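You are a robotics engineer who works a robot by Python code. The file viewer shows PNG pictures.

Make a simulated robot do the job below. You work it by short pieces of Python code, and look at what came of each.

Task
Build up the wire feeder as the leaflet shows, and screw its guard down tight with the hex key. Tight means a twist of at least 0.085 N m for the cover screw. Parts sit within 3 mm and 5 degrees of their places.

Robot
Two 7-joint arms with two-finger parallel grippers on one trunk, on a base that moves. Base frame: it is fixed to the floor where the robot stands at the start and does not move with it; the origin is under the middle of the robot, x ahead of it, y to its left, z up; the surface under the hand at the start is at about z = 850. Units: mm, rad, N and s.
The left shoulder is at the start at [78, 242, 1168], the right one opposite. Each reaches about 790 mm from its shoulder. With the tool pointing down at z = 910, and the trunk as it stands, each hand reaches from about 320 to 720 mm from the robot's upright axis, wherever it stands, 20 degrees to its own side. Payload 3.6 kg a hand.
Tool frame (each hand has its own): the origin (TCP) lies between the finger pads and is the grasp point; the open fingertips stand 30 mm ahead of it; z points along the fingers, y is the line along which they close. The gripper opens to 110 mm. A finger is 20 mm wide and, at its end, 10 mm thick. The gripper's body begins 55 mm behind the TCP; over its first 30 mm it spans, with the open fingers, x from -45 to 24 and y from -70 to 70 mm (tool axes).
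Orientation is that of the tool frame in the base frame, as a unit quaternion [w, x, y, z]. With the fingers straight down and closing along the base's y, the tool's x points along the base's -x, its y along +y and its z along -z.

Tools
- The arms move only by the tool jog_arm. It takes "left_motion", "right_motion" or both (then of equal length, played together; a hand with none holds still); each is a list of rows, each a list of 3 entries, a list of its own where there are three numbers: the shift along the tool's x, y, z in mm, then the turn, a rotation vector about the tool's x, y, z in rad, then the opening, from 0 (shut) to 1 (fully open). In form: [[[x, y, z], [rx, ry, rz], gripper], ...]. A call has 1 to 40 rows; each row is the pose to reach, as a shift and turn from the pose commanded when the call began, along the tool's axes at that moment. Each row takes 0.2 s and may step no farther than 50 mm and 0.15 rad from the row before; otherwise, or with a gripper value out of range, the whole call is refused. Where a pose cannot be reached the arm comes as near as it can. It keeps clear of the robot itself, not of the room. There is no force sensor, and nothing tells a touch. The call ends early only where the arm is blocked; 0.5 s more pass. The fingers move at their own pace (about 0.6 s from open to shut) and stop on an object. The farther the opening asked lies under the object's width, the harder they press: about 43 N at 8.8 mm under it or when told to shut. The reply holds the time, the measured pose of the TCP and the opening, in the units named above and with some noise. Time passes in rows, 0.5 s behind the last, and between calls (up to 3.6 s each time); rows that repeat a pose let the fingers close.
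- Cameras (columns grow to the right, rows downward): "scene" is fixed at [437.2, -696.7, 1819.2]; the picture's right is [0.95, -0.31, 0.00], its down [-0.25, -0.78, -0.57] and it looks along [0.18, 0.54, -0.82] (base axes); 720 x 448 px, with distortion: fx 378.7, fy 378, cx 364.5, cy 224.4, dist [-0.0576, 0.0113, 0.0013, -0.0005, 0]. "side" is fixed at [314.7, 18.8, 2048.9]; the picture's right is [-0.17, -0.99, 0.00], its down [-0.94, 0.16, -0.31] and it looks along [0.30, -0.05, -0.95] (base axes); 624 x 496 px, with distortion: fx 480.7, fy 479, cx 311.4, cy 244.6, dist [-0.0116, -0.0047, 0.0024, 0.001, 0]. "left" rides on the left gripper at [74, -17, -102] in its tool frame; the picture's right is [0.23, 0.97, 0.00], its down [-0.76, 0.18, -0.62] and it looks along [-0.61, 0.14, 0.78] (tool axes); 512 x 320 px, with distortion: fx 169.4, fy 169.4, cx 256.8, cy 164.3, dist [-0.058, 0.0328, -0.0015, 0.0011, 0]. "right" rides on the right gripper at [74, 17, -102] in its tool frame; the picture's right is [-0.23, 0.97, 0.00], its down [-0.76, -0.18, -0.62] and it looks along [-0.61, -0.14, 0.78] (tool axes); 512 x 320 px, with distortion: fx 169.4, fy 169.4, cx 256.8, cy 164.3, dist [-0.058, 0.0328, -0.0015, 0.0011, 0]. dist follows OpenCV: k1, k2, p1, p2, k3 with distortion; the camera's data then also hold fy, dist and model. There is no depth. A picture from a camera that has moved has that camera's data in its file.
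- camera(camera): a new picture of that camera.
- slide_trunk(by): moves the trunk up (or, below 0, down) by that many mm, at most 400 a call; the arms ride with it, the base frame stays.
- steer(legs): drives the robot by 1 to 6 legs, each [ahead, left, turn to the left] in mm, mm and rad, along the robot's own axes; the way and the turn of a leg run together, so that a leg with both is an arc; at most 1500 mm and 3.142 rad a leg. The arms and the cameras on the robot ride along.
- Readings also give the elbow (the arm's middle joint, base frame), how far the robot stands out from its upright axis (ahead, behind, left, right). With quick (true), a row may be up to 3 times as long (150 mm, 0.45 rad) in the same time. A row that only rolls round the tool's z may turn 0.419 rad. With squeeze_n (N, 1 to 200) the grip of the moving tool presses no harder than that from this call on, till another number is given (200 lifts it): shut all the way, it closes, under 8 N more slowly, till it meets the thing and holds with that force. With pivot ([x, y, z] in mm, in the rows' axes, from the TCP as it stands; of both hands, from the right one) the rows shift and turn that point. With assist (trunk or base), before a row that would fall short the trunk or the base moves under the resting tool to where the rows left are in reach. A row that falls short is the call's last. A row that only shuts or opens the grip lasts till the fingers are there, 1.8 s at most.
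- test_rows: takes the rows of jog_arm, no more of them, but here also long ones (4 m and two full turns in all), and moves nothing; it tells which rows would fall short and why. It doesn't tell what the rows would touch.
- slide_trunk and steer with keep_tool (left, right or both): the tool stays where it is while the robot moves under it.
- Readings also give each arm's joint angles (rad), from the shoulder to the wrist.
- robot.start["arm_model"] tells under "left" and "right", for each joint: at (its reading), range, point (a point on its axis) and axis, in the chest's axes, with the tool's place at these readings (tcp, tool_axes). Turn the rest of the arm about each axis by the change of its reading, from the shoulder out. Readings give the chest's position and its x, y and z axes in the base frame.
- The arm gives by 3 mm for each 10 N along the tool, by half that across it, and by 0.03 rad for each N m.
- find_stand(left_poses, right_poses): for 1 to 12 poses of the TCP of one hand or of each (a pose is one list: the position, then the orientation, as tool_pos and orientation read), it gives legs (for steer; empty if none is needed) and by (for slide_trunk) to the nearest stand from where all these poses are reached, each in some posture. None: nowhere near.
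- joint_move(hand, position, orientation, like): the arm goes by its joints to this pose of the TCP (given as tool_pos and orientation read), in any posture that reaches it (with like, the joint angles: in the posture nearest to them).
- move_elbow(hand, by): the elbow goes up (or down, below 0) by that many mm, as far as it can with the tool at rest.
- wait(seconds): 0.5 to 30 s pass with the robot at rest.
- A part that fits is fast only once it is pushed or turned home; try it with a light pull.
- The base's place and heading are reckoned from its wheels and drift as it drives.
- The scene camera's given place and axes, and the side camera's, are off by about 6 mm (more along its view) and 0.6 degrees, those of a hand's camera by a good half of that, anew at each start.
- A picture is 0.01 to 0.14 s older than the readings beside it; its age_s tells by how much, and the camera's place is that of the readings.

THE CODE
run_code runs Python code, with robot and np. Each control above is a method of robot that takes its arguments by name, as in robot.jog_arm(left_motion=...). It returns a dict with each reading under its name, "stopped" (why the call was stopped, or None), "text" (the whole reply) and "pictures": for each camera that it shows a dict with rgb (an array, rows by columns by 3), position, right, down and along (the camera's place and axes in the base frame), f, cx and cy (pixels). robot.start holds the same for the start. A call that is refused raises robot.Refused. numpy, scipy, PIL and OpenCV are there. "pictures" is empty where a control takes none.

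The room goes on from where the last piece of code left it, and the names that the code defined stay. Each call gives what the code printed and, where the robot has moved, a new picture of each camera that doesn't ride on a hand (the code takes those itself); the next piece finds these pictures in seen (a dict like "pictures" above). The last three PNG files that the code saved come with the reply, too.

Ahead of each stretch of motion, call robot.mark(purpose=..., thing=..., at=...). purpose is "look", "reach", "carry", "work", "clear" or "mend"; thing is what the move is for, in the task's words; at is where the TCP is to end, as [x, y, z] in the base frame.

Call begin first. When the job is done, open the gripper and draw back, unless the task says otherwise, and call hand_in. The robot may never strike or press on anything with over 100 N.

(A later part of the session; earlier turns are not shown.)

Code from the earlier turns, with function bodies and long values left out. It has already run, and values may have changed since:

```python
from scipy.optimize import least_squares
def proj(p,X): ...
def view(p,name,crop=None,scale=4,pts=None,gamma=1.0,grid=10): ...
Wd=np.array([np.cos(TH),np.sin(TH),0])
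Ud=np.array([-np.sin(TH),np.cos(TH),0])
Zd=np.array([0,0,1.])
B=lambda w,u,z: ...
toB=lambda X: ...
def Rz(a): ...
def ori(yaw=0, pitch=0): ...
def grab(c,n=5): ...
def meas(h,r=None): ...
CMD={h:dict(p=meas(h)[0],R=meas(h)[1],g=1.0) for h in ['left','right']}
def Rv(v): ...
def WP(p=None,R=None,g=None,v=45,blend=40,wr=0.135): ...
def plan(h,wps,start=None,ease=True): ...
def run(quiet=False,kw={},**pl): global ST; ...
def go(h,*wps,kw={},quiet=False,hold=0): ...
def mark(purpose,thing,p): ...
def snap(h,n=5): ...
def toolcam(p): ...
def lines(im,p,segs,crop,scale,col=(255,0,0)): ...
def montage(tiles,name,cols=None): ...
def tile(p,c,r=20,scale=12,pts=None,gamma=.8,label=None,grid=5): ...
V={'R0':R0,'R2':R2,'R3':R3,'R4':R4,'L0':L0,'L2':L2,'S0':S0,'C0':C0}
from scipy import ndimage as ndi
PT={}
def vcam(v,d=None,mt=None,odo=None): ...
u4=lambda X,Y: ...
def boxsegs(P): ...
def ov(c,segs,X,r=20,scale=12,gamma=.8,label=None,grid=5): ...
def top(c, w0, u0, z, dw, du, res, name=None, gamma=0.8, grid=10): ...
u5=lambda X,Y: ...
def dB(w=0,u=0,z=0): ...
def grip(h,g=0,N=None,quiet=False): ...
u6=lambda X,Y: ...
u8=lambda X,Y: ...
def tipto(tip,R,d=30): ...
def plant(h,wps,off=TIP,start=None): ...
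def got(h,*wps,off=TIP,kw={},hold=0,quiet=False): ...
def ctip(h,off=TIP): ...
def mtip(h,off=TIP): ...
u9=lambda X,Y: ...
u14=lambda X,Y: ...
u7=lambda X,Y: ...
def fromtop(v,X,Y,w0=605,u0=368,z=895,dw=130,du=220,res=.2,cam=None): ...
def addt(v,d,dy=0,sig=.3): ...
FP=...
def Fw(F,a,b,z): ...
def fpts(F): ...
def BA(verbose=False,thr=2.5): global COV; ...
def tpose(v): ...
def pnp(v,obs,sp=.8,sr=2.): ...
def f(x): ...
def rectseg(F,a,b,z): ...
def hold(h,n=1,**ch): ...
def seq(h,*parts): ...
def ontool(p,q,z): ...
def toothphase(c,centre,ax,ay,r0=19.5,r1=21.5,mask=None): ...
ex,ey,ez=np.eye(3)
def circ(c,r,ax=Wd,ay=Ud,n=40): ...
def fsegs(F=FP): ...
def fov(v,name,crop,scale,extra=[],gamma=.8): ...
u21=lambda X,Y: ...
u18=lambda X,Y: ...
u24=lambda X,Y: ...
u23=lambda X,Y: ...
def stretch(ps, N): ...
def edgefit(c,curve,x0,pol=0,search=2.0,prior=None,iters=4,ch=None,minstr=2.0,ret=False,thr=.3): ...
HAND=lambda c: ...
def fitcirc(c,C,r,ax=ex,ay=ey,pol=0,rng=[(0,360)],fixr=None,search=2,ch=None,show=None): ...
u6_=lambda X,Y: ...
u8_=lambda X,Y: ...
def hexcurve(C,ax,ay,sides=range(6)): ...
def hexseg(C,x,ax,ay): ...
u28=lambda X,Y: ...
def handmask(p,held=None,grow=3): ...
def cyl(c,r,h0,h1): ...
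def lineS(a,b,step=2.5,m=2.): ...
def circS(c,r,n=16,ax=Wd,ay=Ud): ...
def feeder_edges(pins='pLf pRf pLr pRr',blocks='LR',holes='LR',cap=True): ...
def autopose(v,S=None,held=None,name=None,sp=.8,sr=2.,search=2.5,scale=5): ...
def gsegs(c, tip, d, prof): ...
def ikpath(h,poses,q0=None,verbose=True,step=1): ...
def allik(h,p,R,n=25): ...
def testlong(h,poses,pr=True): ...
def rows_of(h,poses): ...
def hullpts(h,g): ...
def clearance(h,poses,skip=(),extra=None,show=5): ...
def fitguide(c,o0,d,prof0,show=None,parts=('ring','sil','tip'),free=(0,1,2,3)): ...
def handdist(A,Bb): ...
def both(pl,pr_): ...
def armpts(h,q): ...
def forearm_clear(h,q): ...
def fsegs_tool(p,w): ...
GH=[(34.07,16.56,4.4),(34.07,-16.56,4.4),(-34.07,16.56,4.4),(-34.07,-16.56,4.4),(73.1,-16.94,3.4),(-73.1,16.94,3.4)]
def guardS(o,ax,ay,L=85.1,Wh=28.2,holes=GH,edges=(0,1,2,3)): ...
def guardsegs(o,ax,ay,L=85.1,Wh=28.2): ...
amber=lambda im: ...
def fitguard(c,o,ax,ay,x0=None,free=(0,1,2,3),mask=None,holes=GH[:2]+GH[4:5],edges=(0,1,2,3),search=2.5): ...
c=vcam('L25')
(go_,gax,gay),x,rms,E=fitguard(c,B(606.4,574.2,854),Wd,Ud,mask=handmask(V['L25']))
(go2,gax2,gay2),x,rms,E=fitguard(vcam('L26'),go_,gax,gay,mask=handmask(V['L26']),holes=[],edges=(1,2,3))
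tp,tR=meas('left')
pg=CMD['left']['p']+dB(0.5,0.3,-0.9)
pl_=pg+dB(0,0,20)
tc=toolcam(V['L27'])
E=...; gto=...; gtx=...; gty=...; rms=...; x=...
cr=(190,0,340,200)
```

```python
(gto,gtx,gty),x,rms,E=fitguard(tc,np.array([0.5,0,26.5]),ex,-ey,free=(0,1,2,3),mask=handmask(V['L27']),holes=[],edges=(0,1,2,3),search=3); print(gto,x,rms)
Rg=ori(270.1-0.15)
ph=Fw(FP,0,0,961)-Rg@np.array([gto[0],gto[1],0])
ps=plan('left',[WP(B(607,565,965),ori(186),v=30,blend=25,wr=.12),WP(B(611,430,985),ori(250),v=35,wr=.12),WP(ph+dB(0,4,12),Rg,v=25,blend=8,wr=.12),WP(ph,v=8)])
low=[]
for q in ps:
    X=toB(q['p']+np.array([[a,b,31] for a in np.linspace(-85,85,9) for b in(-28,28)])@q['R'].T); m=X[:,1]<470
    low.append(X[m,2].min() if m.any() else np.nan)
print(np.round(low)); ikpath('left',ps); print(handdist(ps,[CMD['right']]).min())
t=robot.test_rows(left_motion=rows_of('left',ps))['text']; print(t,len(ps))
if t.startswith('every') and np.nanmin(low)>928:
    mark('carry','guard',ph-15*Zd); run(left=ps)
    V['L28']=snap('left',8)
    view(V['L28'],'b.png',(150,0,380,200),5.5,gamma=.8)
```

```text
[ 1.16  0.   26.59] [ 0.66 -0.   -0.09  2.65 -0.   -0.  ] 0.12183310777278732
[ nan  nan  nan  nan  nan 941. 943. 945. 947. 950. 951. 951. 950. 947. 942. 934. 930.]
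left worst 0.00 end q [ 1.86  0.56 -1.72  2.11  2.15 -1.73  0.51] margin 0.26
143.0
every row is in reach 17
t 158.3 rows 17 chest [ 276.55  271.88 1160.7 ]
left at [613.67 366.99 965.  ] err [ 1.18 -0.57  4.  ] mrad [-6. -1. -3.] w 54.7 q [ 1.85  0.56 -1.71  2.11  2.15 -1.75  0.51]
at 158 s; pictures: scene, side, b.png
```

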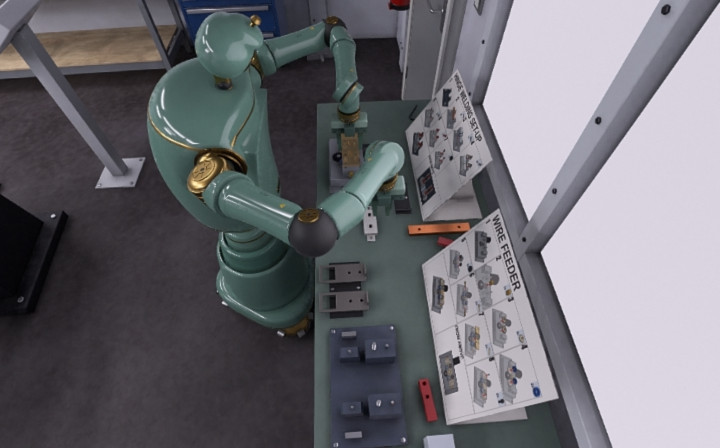

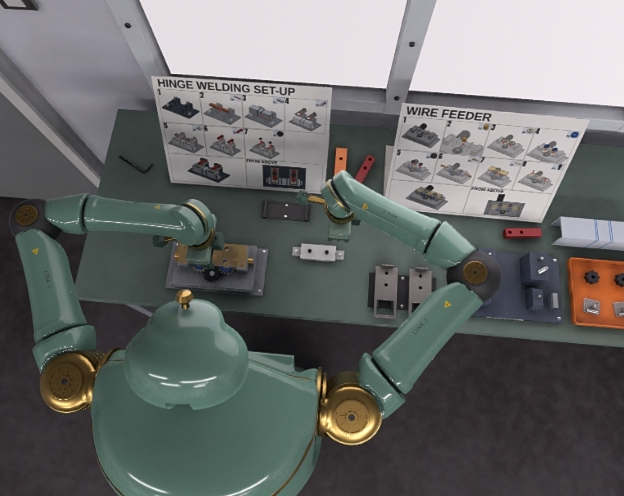

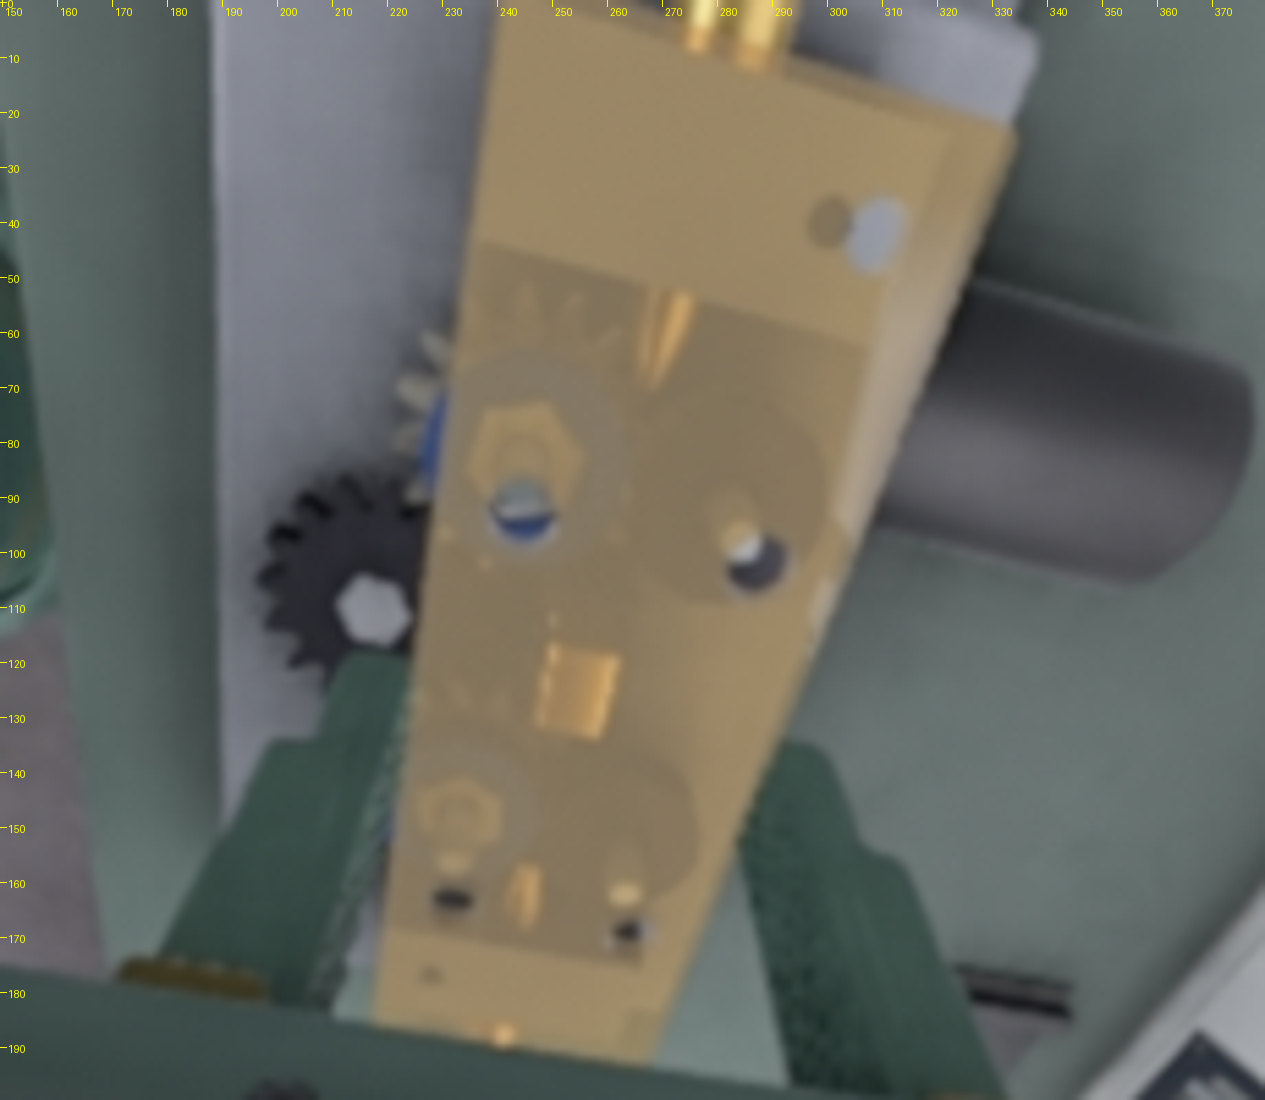

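```python
S=[lineS(PT['bLif'],PT['bLir']),lineS(PT['bRif'],PT['bRir']),lineS(PT['bLir'],PT['bLor']),lineS(PT['bRir'],PT['bRor']),circS(PT['holeL'],3.0),circS(PT['holeR'],3.0)]+[circS(PT[n],3.0) for n in('pRf','pRr','pLr','pLf')]
cur=hexcurve(PT['cap'],Wd,Ud)([0,0,6.2,30]); S.append(cur)
S.append(lineS(Fw(FP,FP['tf'],-60,890.2),Fw(FP,FP['tf'],99,890.2)))
tp,tR=autopose('L28',S,name='a.png',sp=1.2)
tc=toolcam(V['L28'])
(gto,gtx,gty),x,rms,E=fitguard(tc,np.array([1.1,0,26.5]),ex,-ey,free=(0,1,2,3),mask=handmask(V['L28']),holes=[],edges=(0,1,2,3),search=2); print(gto,x,rms)
gw=tp+tR@gto; print(toB(gw),toB(tR@gtx),toB(tR@gty),toB(tp),toB(CMD['left']['p']))
for a,b,r in GH: print(toB(tp+tR@(gto+a*gtx+b*gty)))
print([toB(PT[n]) for n in('pLf','pLr','pRf','pRr','holeL','holeR')])
c=vcam('L28'); cr=(200,20,340,195)
im=lines(view(c,None,cr,7,None,.9),c,guardsegs(gw,tR@gtx,tR@gty),cr,7,(0,255,0)); lines(im,c,[circ(PT[n],3.0,ex,ey) for n in('pLf','pLr','pRf','pRr','holeL','holeR')],cr,7).save('b.png')
```

```text
L28 corr [-0.09  0.79 -1.82] [ 0.42 -0.26  4.17] n 220 rms 0.29
[ 1.17 -0.13 26.22] [ 0.07  0.13  0.28 -1.53 -0.   -0.  ] 0.17617988350431826
[613.48 368.81 936.95] [ 0.    1.   -0.01] [-1.  0. -0.] [613.58 367.78 963.18] [612.49 367.56 961.  ]
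[596.95 402.9  936.76]
[630.07 402.86 936.79]
[596.89 334.76 937.11]
[630.01 334.72 937.15]
[630.49 441.89 936.59]
[596.47 295.73 937.32]
[array([595.86, 402.76, 924.98]), array([628.99, 402.82, 924.98]), array([595.99, 334.62, 924.98]), array([629.12, 334.68, 924.98]), array([629.3 , 441.86, 915.  ]), array([595.7 , 295.58, 915.  ])]
at 158 s; pictures: a.png, b.png
```

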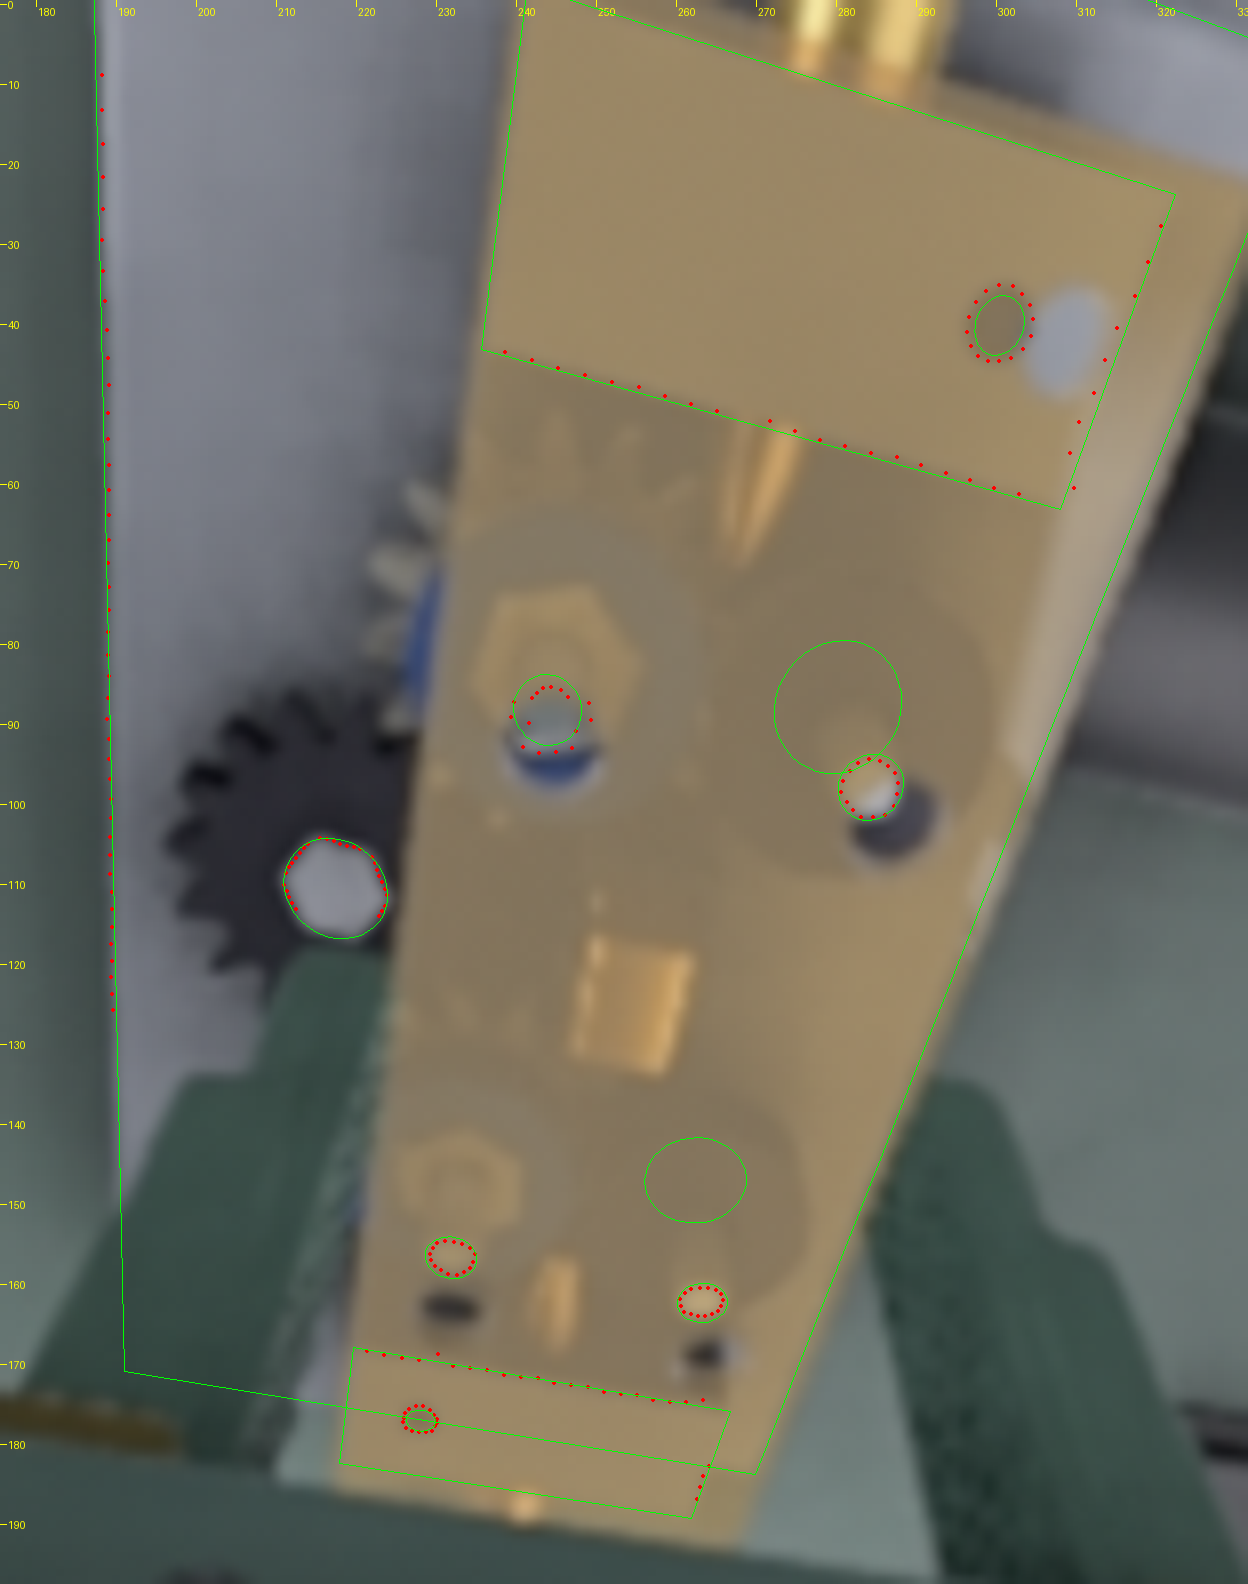

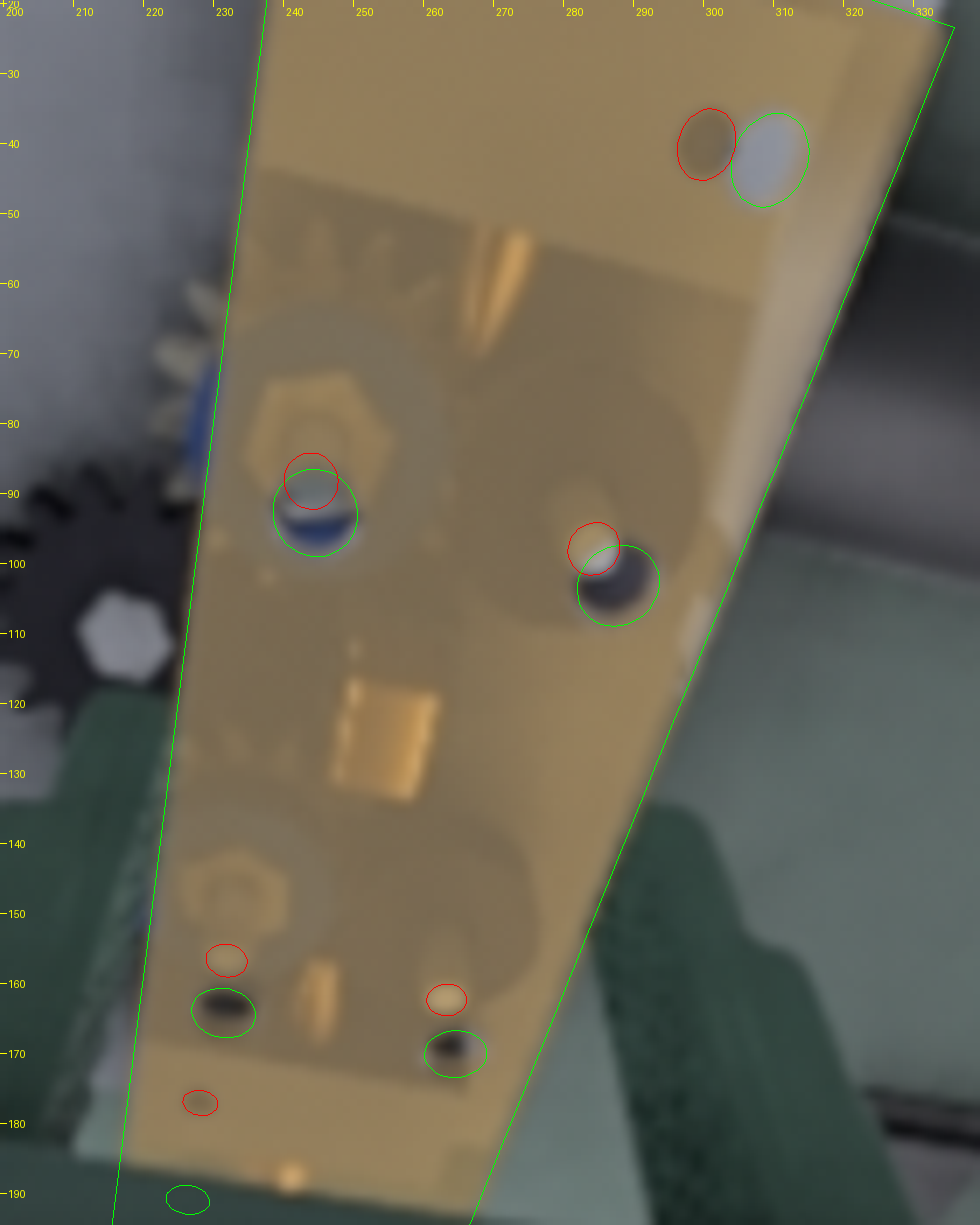

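```python
p0=CMD['left']['p'].copy()
p1=p0+dB(-0.8,-0.1,-5); p2=p0+dB(-0.8,-0.1,-13)
mark('carry','guard',p0+dB(-0.8,0,-19))
go('left',WP(p1,Rz(0.002)@CMD['left']['R'],v=3,blend=1),WP(p2,v=3))
V['L29']=snap('left',8)
tp,tR=autopose('L29',S,sp=1.2)
tc=toolcam(V['L29'])
(gto,gtx,gty),x,rms,E=fitguard(tc,np.array([1.1,0,26.3]),ex,-ey,free=(0,1,2,3),mask=handmask(V['L29']),holes=[],edges=(0,1,2,3),search=2); print(gto,x,rms)
gw=tp+tR@gto; print(toB(gw),toB(tR@gtx),toB(tR@gty),toB(tp),toB(CMD['left']['p']))
c=vcam('L29'); cr=(200,20,340,195)
im=lines(view(c,None,cr,7,None,.9),c,guardsegs(gw,tR@gtx,tR@gty),cr,7,(0,255,0)); lines(im,c,[circ(PT[n],3.0,ex,ey) for n in('pLf','pLr','pRf','pRr','holeL','holeR')],cr,7).save('b.png')
```

```text
t 160.0 rows 6 chest [ 276.62  272.   1160.7 ]
left at [610.4  366.87 950.  ] err [-1.29 -0.59  2.  ] mrad [-2. -3. -6.] w 54.7 q [ 1.82  0.56 -1.72  2.12  2.1  -1.74  0.52]
L29 corr [ 1.21  0.78 -0.21] [4.82 0.51 3.17] n 188 rms 0.32
[ 1.08  0.03 26.29] [-0.02 -0.03  0.01  2.13  0.    0.  ] 0.22132682727950648
[611.71 368.79 923.5 ] [-0.  1.  0.] [-1. -0. -0.] [611.61 367.64 949.79] [611.69 367.46 948.  ]
at 160 s; pictures: scene, side, b.png
```

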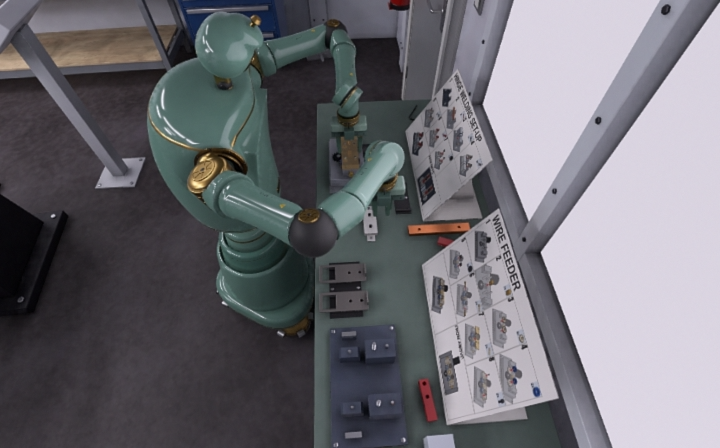

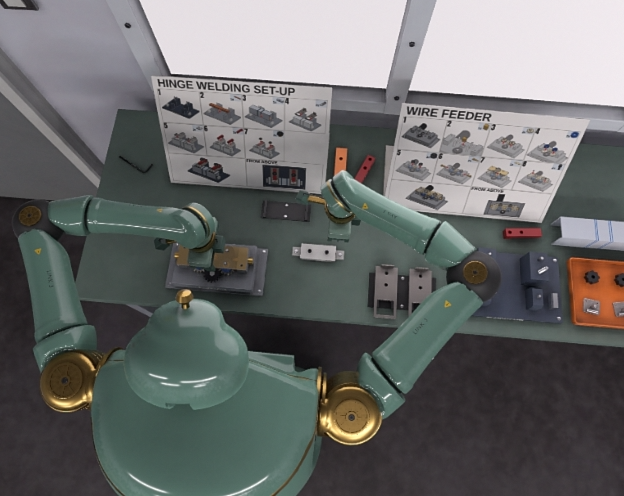

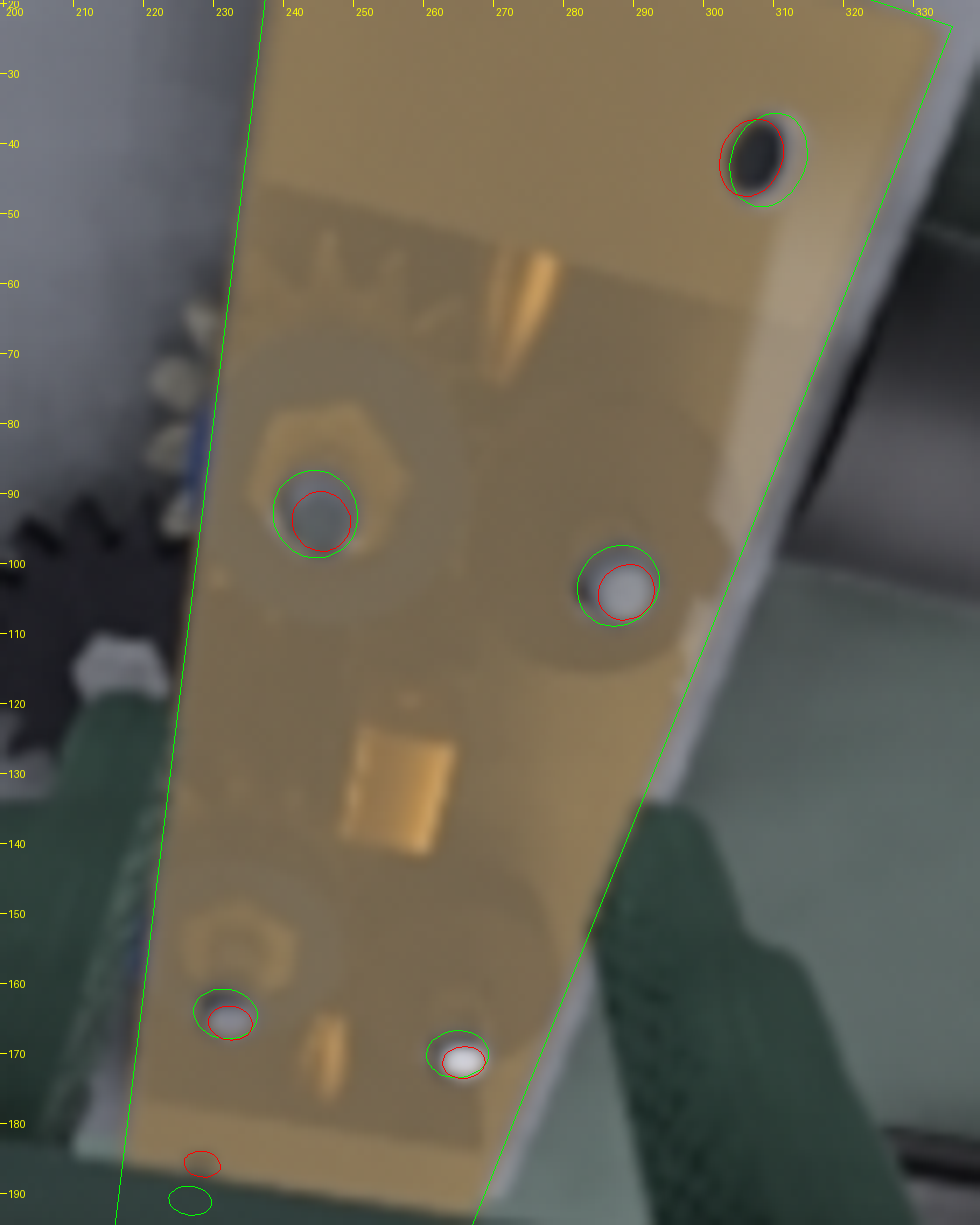

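```python
p0=CMD['left']['p'].copy(); p2=p0+dB(1.0,0,-6)
mark('carry','guard',p2)
go('left',WP(p0+dB(1.0,0,-2.5),v=2.5,blend=1),WP(p2,v=2.5))
V['L30']=snap('left',8)
tp,tR=autopose('L30',S,sp=1.2)
tc=toolcam(V['L30'])
(gto,gtx,gty),x,rms,E=fitguard(tc,np.array([1.1,0,26.3]),ex,-ey,free=(0,1,2,3),mask=handmask(V['L30']),holes=[],edges=(0,1,2,3),search=2); print(gto,x,rms)
gw=tp+tR@gto; print(toB(gw),toB(tR@gtx),toB(tR@gty),toB(tp),toB(CMD['left']['p']))
c=vcam('L30'); cr=(200,20,340,195)
im=lines(view(c,None,cr,7,None,.9),c,guardsegs(gw,tR@gtx,tR@gty),cr,7,(0,255,0)); lines(im,c,[circ(PT[n],3.0,ex,ey) for n in('pLf','pLr','pRf','pRr','holeL','holeR')],cr,7).save('b.png')
```

```text
t 161.0 rows 4 chest [ 276.43  271.95 1160.8 ]
left at [612.21 367.85 945.9 ] err [-0.48  0.39  3.9 ] mrad [-2.  1. -5.] w 54.7 q [ 1.81  0.56 -1.72  2.11  2.1  -1.73  0.51]
L30 corr [-0.51  0.14  0.18] [ 0.05 -0.29  1.82] n 176 rms 0.28
[ 0.98  0.06 26.38] [-0.12 -0.06 -0.08  2.95 -0.    0.  ] 0.4313478859336123
[611.74 368.93 919.7 ] [-0.  1. -0.] [-1. -0.  0.] [611.7  367.99 946.08] [612.69 367.46 942.  ]
at 161 s; pictures: scene, side, b.png
```

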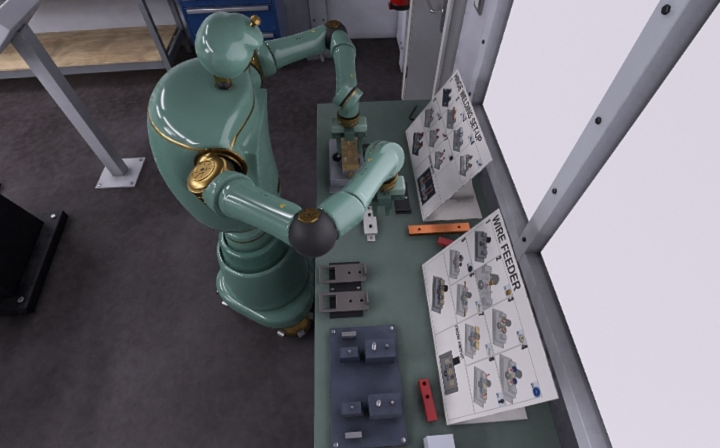

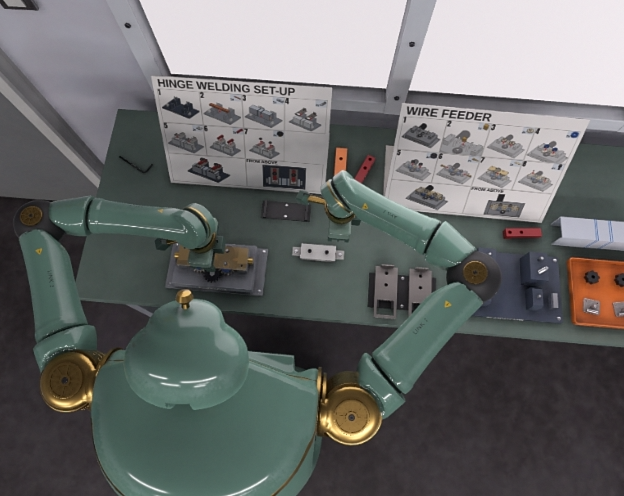

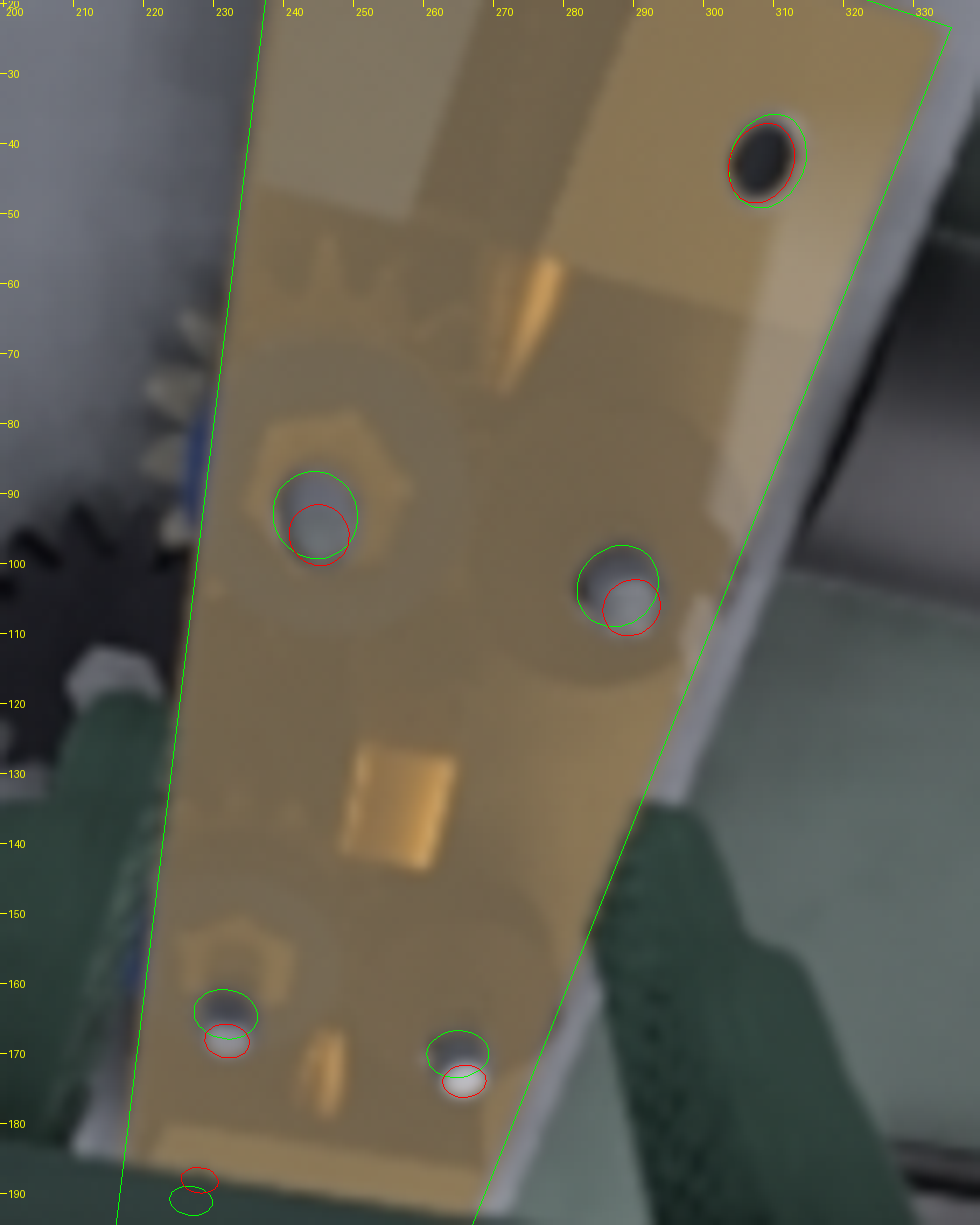

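```python
ims=[]
cand=[]
for v in V:
    c=vcam(v); X=PT['scrL']
    if (X-c['position'])@c['along']<20 or v[0] in 'SC': continue
    q=proj(c,X)[0]
    if 10<q[0]<500 and 10<q[1]<175: cand.append((np.linalg.norm(X-c['position']),v,np.degrees(np.arcsin((c['position']-X)[2]/np.linalg.norm(X-c['position'])))))
cand.sort(); print([(v,round(d),round(e)) for d,v,e in cand[:22]])
for d,v,e in cand[:12]:
    ims.append(tile(vcam(v),np.round(proj(vcam(v),PT['scrL'])[0]).astype(int),12,13,None,.6,v))
montage(ims,'a.png',4)
```

```text
[('R20', 170, 44), ('L20', 176, 42), ('L19', 180, 42), ('R19', 188, 49), ('L18', 206, 46), ('R53', 221, 80), ('R54', 221, 80), ('R48', 251, 24), ('R47', 251, 24), ('R49', 266, 22), ('R42', 332, 41), ('R2', 435, 83), ('R0', 525, 55), ('L0', 575, 49)]
at 161 s; pictures: a.png
```

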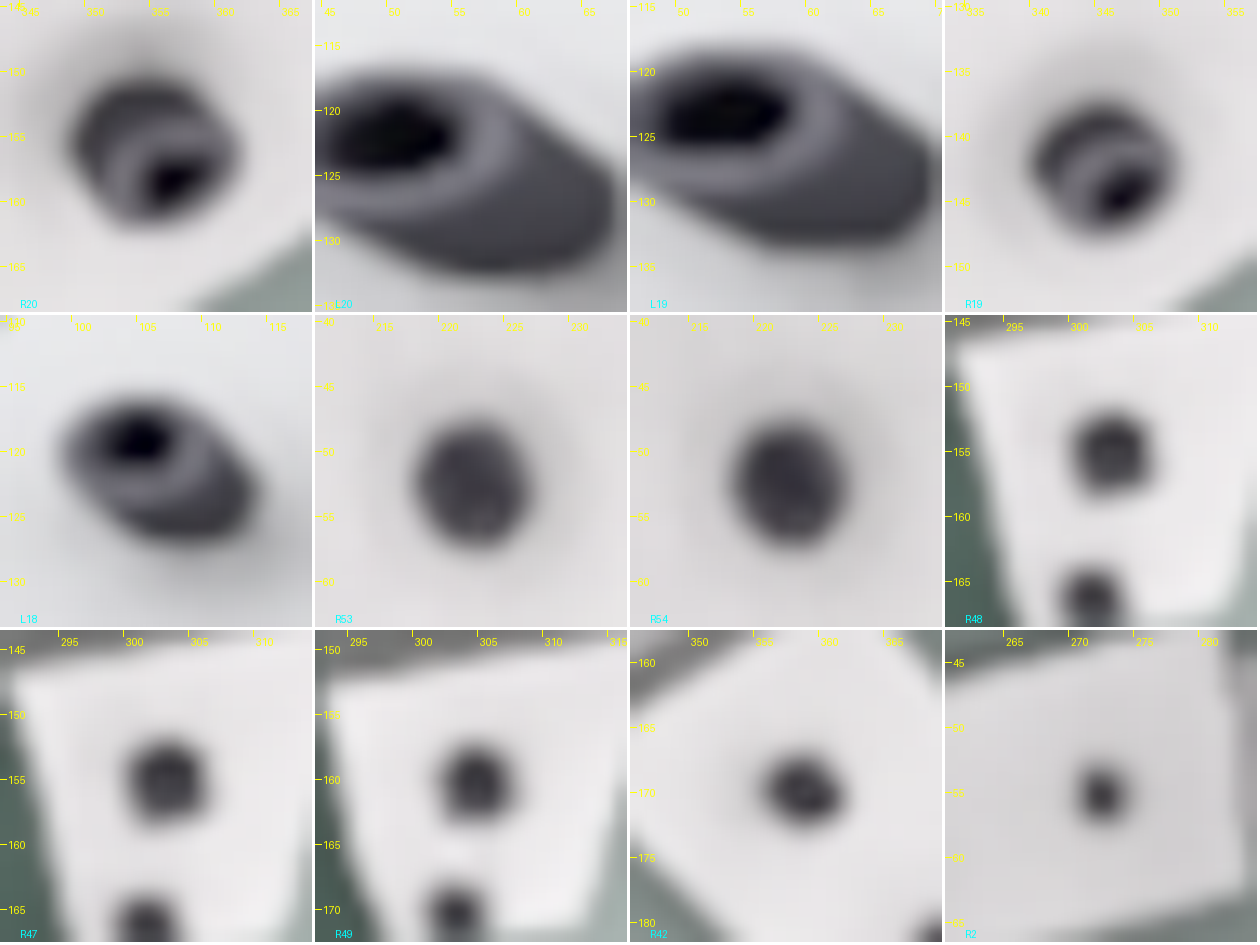

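```python
from scipy.spatial import ConvexHull
def silpts(p,q0,rad=16,n=48,frac=.5):
    """outer boundary of a dark blob on a bright ground, by radial search from outside"""
    g=np.asarray(p['rgb'],float).mean(2); out=[]
    for a in np.linspace(0,2*np.pi,n,endpoint=False):
        t=np.arange(0,rad,.1); d=np.array([np.cos(a),np.sin(a)]); s=ndi.map_coordinates(g,[q0[1]+t*d[1],q0[0]+t*d[0]],order=3)
        gr=ndi.gaussian_filter1d(s,4,order=1); k=gr.argmax(); out.append(q0+t[k]*d)
    return np.array(out)
def hull_res(Q,E):
    h=ConvexHull(Q); return (E@h.equations[:,:2].T+h.equations[:,2]).max(1)
def fithead(name,views,X0):
    Es={v:silpts(V[v],proj(vcam(v),X0)[0],17 if v in('L19','L20') else 10) for v in views}; cs={v:vcam(v) for v in views}
    def f(x):
        P=np.r_[circ(B(x[0],x[1],x[2]),x[4],ex,ey,40),circ(B(x[0],x[1],x[3]),x[4],ex,ey,40)]; r=[]
        for i,v in enumerate(views): r+=[hull_res(proj(cs[v],P)+x[5+2*i:7+2*i],Es[v]),x[5+2*i:7+2*i]*.4]
        return np.concatenate(r)
    b=toB(X0); s=least_squares(f,np.r_[b[0],b[1],b[2]-3,b[2]+3,5,np.zeros(2*len(views))],loss='cauchy',f_scale=.3)
    print(name,s.x[:5],'rms %.2f'%np.sqrt(np.mean(s.fun**2)),s.x[5:].round(1)); return s.x[:5]
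hL=fithead('L',['R20','L20','L19','R19','L18','R53','R48'],B(662.5,136.2,866.5))
hR=fithead('R',['L20','L19','L18','R53','R54','R19'],B(662.8,92.2,866.5))
ims=[ov(vcam(v),[circ(B(h[0],h[1],z),h[4],ex,ey) for z in h[2:4]],B(h[0],h[1],867),15,10,.6,v) for h in(hL,hR) for v in('L20','L18','R19','R53')]
montage(ims,'a.png',4)
```

```text
L [661.78 138.57 867.43 872.51   4.38] rms 0.32 [-4.6 -1.   5.9  1.4  6.1 -0.2 -3.5  0.1  3.8  0.2  1.7  3.  -0.3 -3.5]
R [661.99  93.23 864.82 870.63   4.31] rms 0.89 [ 0.   1.6  0.6  0.1  0.8  0.4  0.5  1.2  0.3  1.1 -1.  -1.6]
at 161 s; pictures: a.png
```

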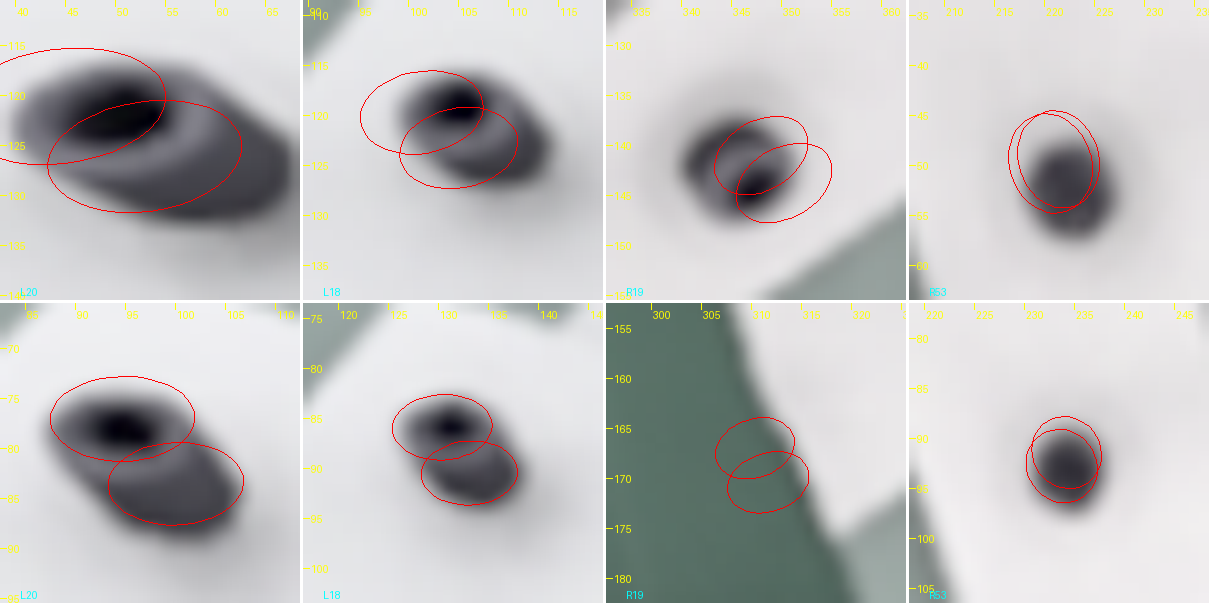

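```python
def fithead(name,views,X0,pw=1.0):
    Es={v:silpts(V[v],proj(vcam(v),X0)[0],17 if v in('L19','L20') else 10) for v in views}; cs={v:vcam(v) for v in views}
    rob=lambda r:np.sign(r)*np.sqrt(np.log1p((r/.4)**2))*.4
    def f(x):
        P=np.r_[circ(B(x[0],x[1],x[2]),x[4],ex,ey,40),circ(B(x[0],x[1],x[3]),x[4],ex,ey,40)]; r=[]
        for i,v in enumerate(views): r+=[rob(hull_res(proj(cs[v],P)+x[5+2*i:7+2*i],Es[v])),x[5+2*i:7+2*i]*pw]
        return np.concatenate(r)
    b=toB(X0); s=least_squares(f,np.r_[b[0],b[1],b[2]-2.5,b[2]+2.5,4.4,np.zeros(2*len(views))])
    print(name,s.x[:5],'rms %.2f'%np.sqrt(np.mean(s.fun**2)),s.x[5:].round(1)); return s.x[:5]
hL=fithead('L',['R20','L20','L19','R19','L18','R53','R48'],B(662.5,136.2,866))
hR=fithead('R',['L20','L19','L18','R53','R54','R48'],B(662.8,92.2,866))
ims=[ov(vcam(v),[circ(B(h[0],h[1],z),h[4],ex,ey) for z in h[2:4]],B(h[0],h[1],867),15,10,.6,v) for h in(hL,hR) for v in('L20','L18','R20','R53')]
montage(ims,'a.png',4)
```

```text
L [662.86 136.34 863.31 868.69   4.55] rms 0.25 [-0.7 -0.5 -0.8  0.8 -0.3 -0.6 -0.3  0.1  0.7 -0.2 -0.5  1.1 -0.4 -1.6]
R [662.67  92.54 863.36 869.21   4.36] rms 0.24 [-0.8  0.9 -0.2 -0.5  0.5 -0.  -0.3  1.  -0.5  1.  -0.2 -1.8]
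at 161 s; pictures: a.png
```

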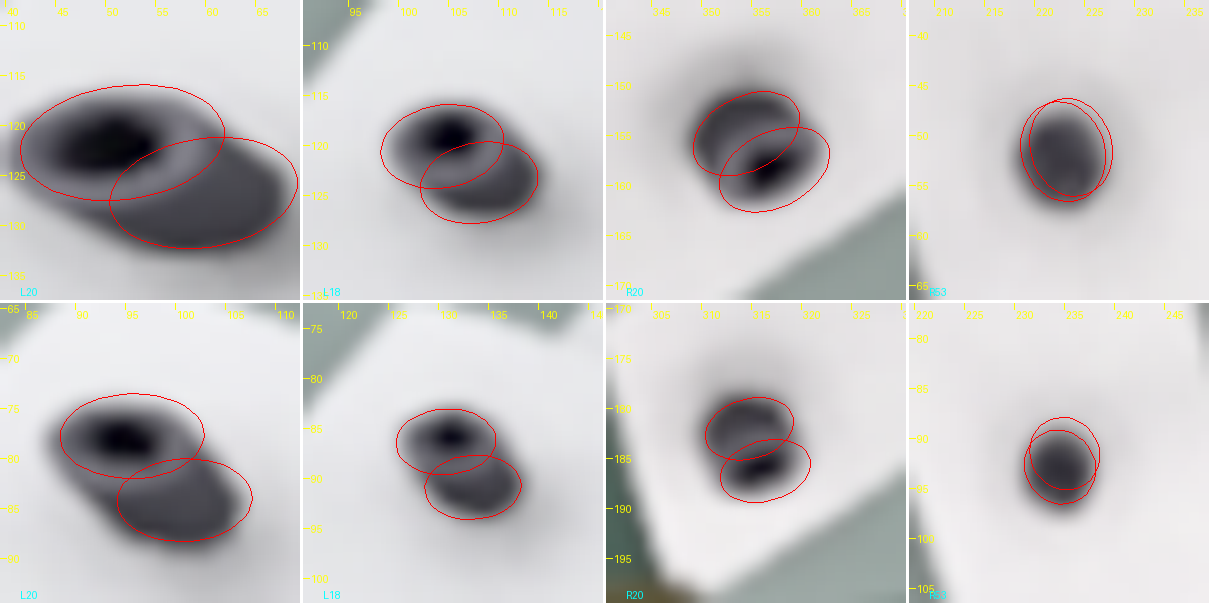

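```python
KC=B(849,606,853); KE=B(895,687,853); ke=(KE-KC)/np.linalg.norm(KE-KC); kyaw=180+np.degrees(np.arctan2(toB(ke)[1],toB(ke)[0])); print(kyaw)
pl=CMD['left']['p'].copy()
a1=seq('left',[WP(pl+dB(0.3,0,2.2),v=3)],('g',0.62,2))
for g_,pt in((60,8),(66,10),(70,14),(60,0)):
    Rk=ori(kyaw,pt); tipk=KC+ke*g_; tipk[2]=850.6+10*np.sin(np.radians(pt)); pk=tipto(tipk,Rk)
    a2=plan('left',[WP(pl+dB(0,4,35),v=25,blend=15),WP(B(700,560,1000),ori(262,2),g=0.4),WP(pk+dB(-8,-4,45),Rk,g=0.2,v=40,blend=20),WP(pk+dB(0,0,22),v=15),WP(pk,v=12)],a1[-1])
    print(g_,pt,robot.test_rows(left_motion=rows_of('left',a1+a2))['text']); ikpath('left',a1+a2); clearance('left',a2)
```

```text
240.40770364064198
60 8 every row is in reach
left worst 0.00 end q [ 1.56  0.53 -1.48  0.68  1.85 -1.67 -1.41] margin 0.40
clear: [('table', 'finger', 0.6, 15), ('pins', 'finger', 12.2, 0), ('rolls', 'finger', 14.8, 0), ('motor', 'finger', 35.2, 0), ('body', 'finger', 35.3, 0)]
66 10 every row is in reach
left worst 0.00 end q [ 1.56  0.54 -1.49  0.69  1.82 -1.65 -1.41] margin 0.40
clear: [('table', 'finger', 0.6, 15), ('pins', 'finger', 12.2, 0), ('rolls', 'finger', 14.9, 0), ('motor', 'finger', 35.3, 0), ('body', 'finger', 35.4, 0)]
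70 14 every row is in reach
left worst 0.00 end q [ 1.56  0.56 -1.52  0.77  1.74 -1.63 -1.34] margin 0.40
clear: [('table', 'finger', 0.6, 15), ('pins', 'finger', 12.2, 0), ('rolls', 'finger', 14.9, 0), ('leafH', 'body', 31.7, 15), ('motor', 'finger', 35.3, 0)]
60 0 every row is in reach
left worst 0.22 end q [ 1.58  0.34 -1.46  0.19  2.01 -1.71 -1.71] margin 0.16
clear: [('table', 'finger', 0.6, 15), ('pins', 'finger', 12.2, 0), ('rolls', 'finger', 14.9, 0), ('motor', 'finger', 35.3, 0), ('body', 'finger', 35.4, 0)]
at 161 s; pictures: scene, side
```

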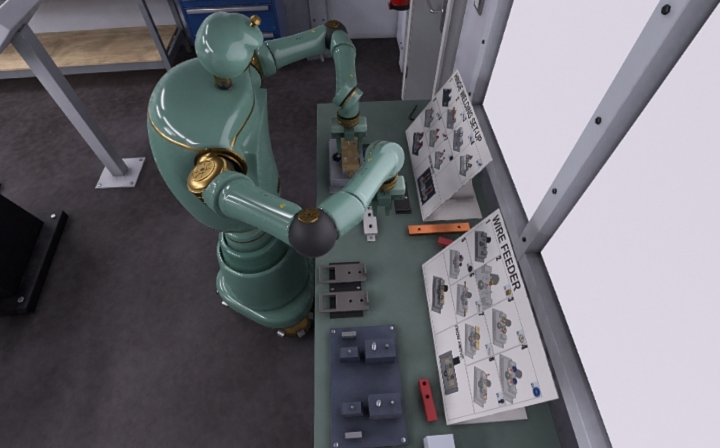

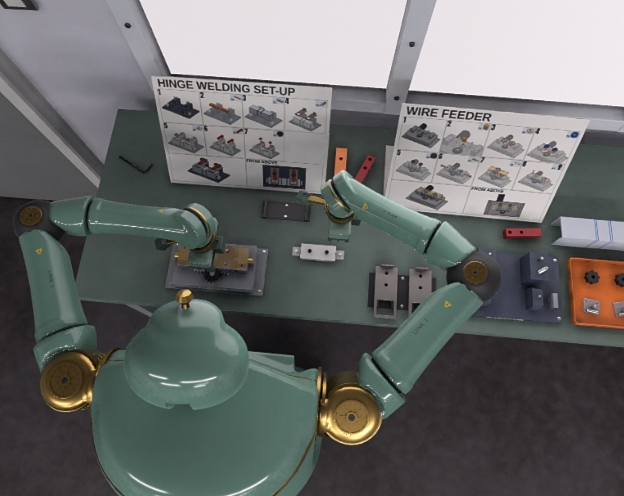

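```python
Rk=ori(kyaw,8); tipk=KC+ke*68; tipk[2]=850.6+10*np.sin(np.radians(8)); pk=tipto(tipk,Rk)
a2=plan('left',[WP(pl+dB(0,4,35),v=25,blend=15),WP(B(700,560,1000),ori(262,2),g=0.4),WP(pk+dB(-8,-4,55),Rk,g=0.2,v=40,blend=20),WP(pk+dB(0,0,25),v=15)],a1[-1])
sL=B(662.7,136.2,863.3); sR=B(662.6,92.3,863.3)
b2=plan('right',[WP(sL+dB(3,-10,75),ori(-25),g=0.2,v=30,blend=20),WP(sL+dB(0,0,30+16),ori(-10),v=15)])
clearance('right',b2); ikpath('right',b2); print(handdist(a2,b2).min())
t=robot.test_rows(**both(a1+a2,hold('right',len(a1))+b2))['text']; print(t)
if t.startswith('every'):
    mark('clear','guard',a2[2]['p']); run(left=a1+a2[:3],quiet=True)
    mark('reach','cover screw',sL+30*Zd); run(left=a2[3:],right=b2)
    V['L31']=snap('left',8); V['R55']=snap('right',8)
    view(V['L31'],'a.png',None,2.5,proj(vcam('L31'),[KC,KE]),gamma=.8,grid=20)
    ov(vcam('R55'),[circ(s+z*Zd,4.7,ex,ey) for s in(sL,sR) for z in(0,6)],sL,50,9).save('b.png')
    view(grab('side',8),'c.png',(150,205,290,305),8,gamma=.8)
```

```text
clear: [('holder', 'finger', 7.3, 11), ('holdertabs', 'finger', 20.3, 11), ('table', 'finger', 29.3, 11), ('lip2', 'finger', 71.8, 10), ('bplate', 'finger', 75.8, 11)]
right worst 0.00 end q [ 1.95  0.57 -2.02  1.94 -1.92  1.41 -2.05] margin 0.54
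142.0
every row is in reach
t 165.7 rows 12 chest [ 276.5   272.07 1160.7 ]
left at [880.   661.64 906.9 ] err [-0.52  0.14  0.2 ] mrad [-0.  3.  4.] w 21.7 q [ 1.58  0.54 -1.42  0.68  1.84 -1.76 -1.39]
right at [661.54 138.29 908.3 ] err [-1.16  2.09 -1.  ] mrad [-2. -0. -2.] w 22.4 q [ 1.95  0.56 -2.01  1.94 -1.93  1.42 -2.05]
at 166 s; pictures: scene, side, a.png, b.png, c.png
```

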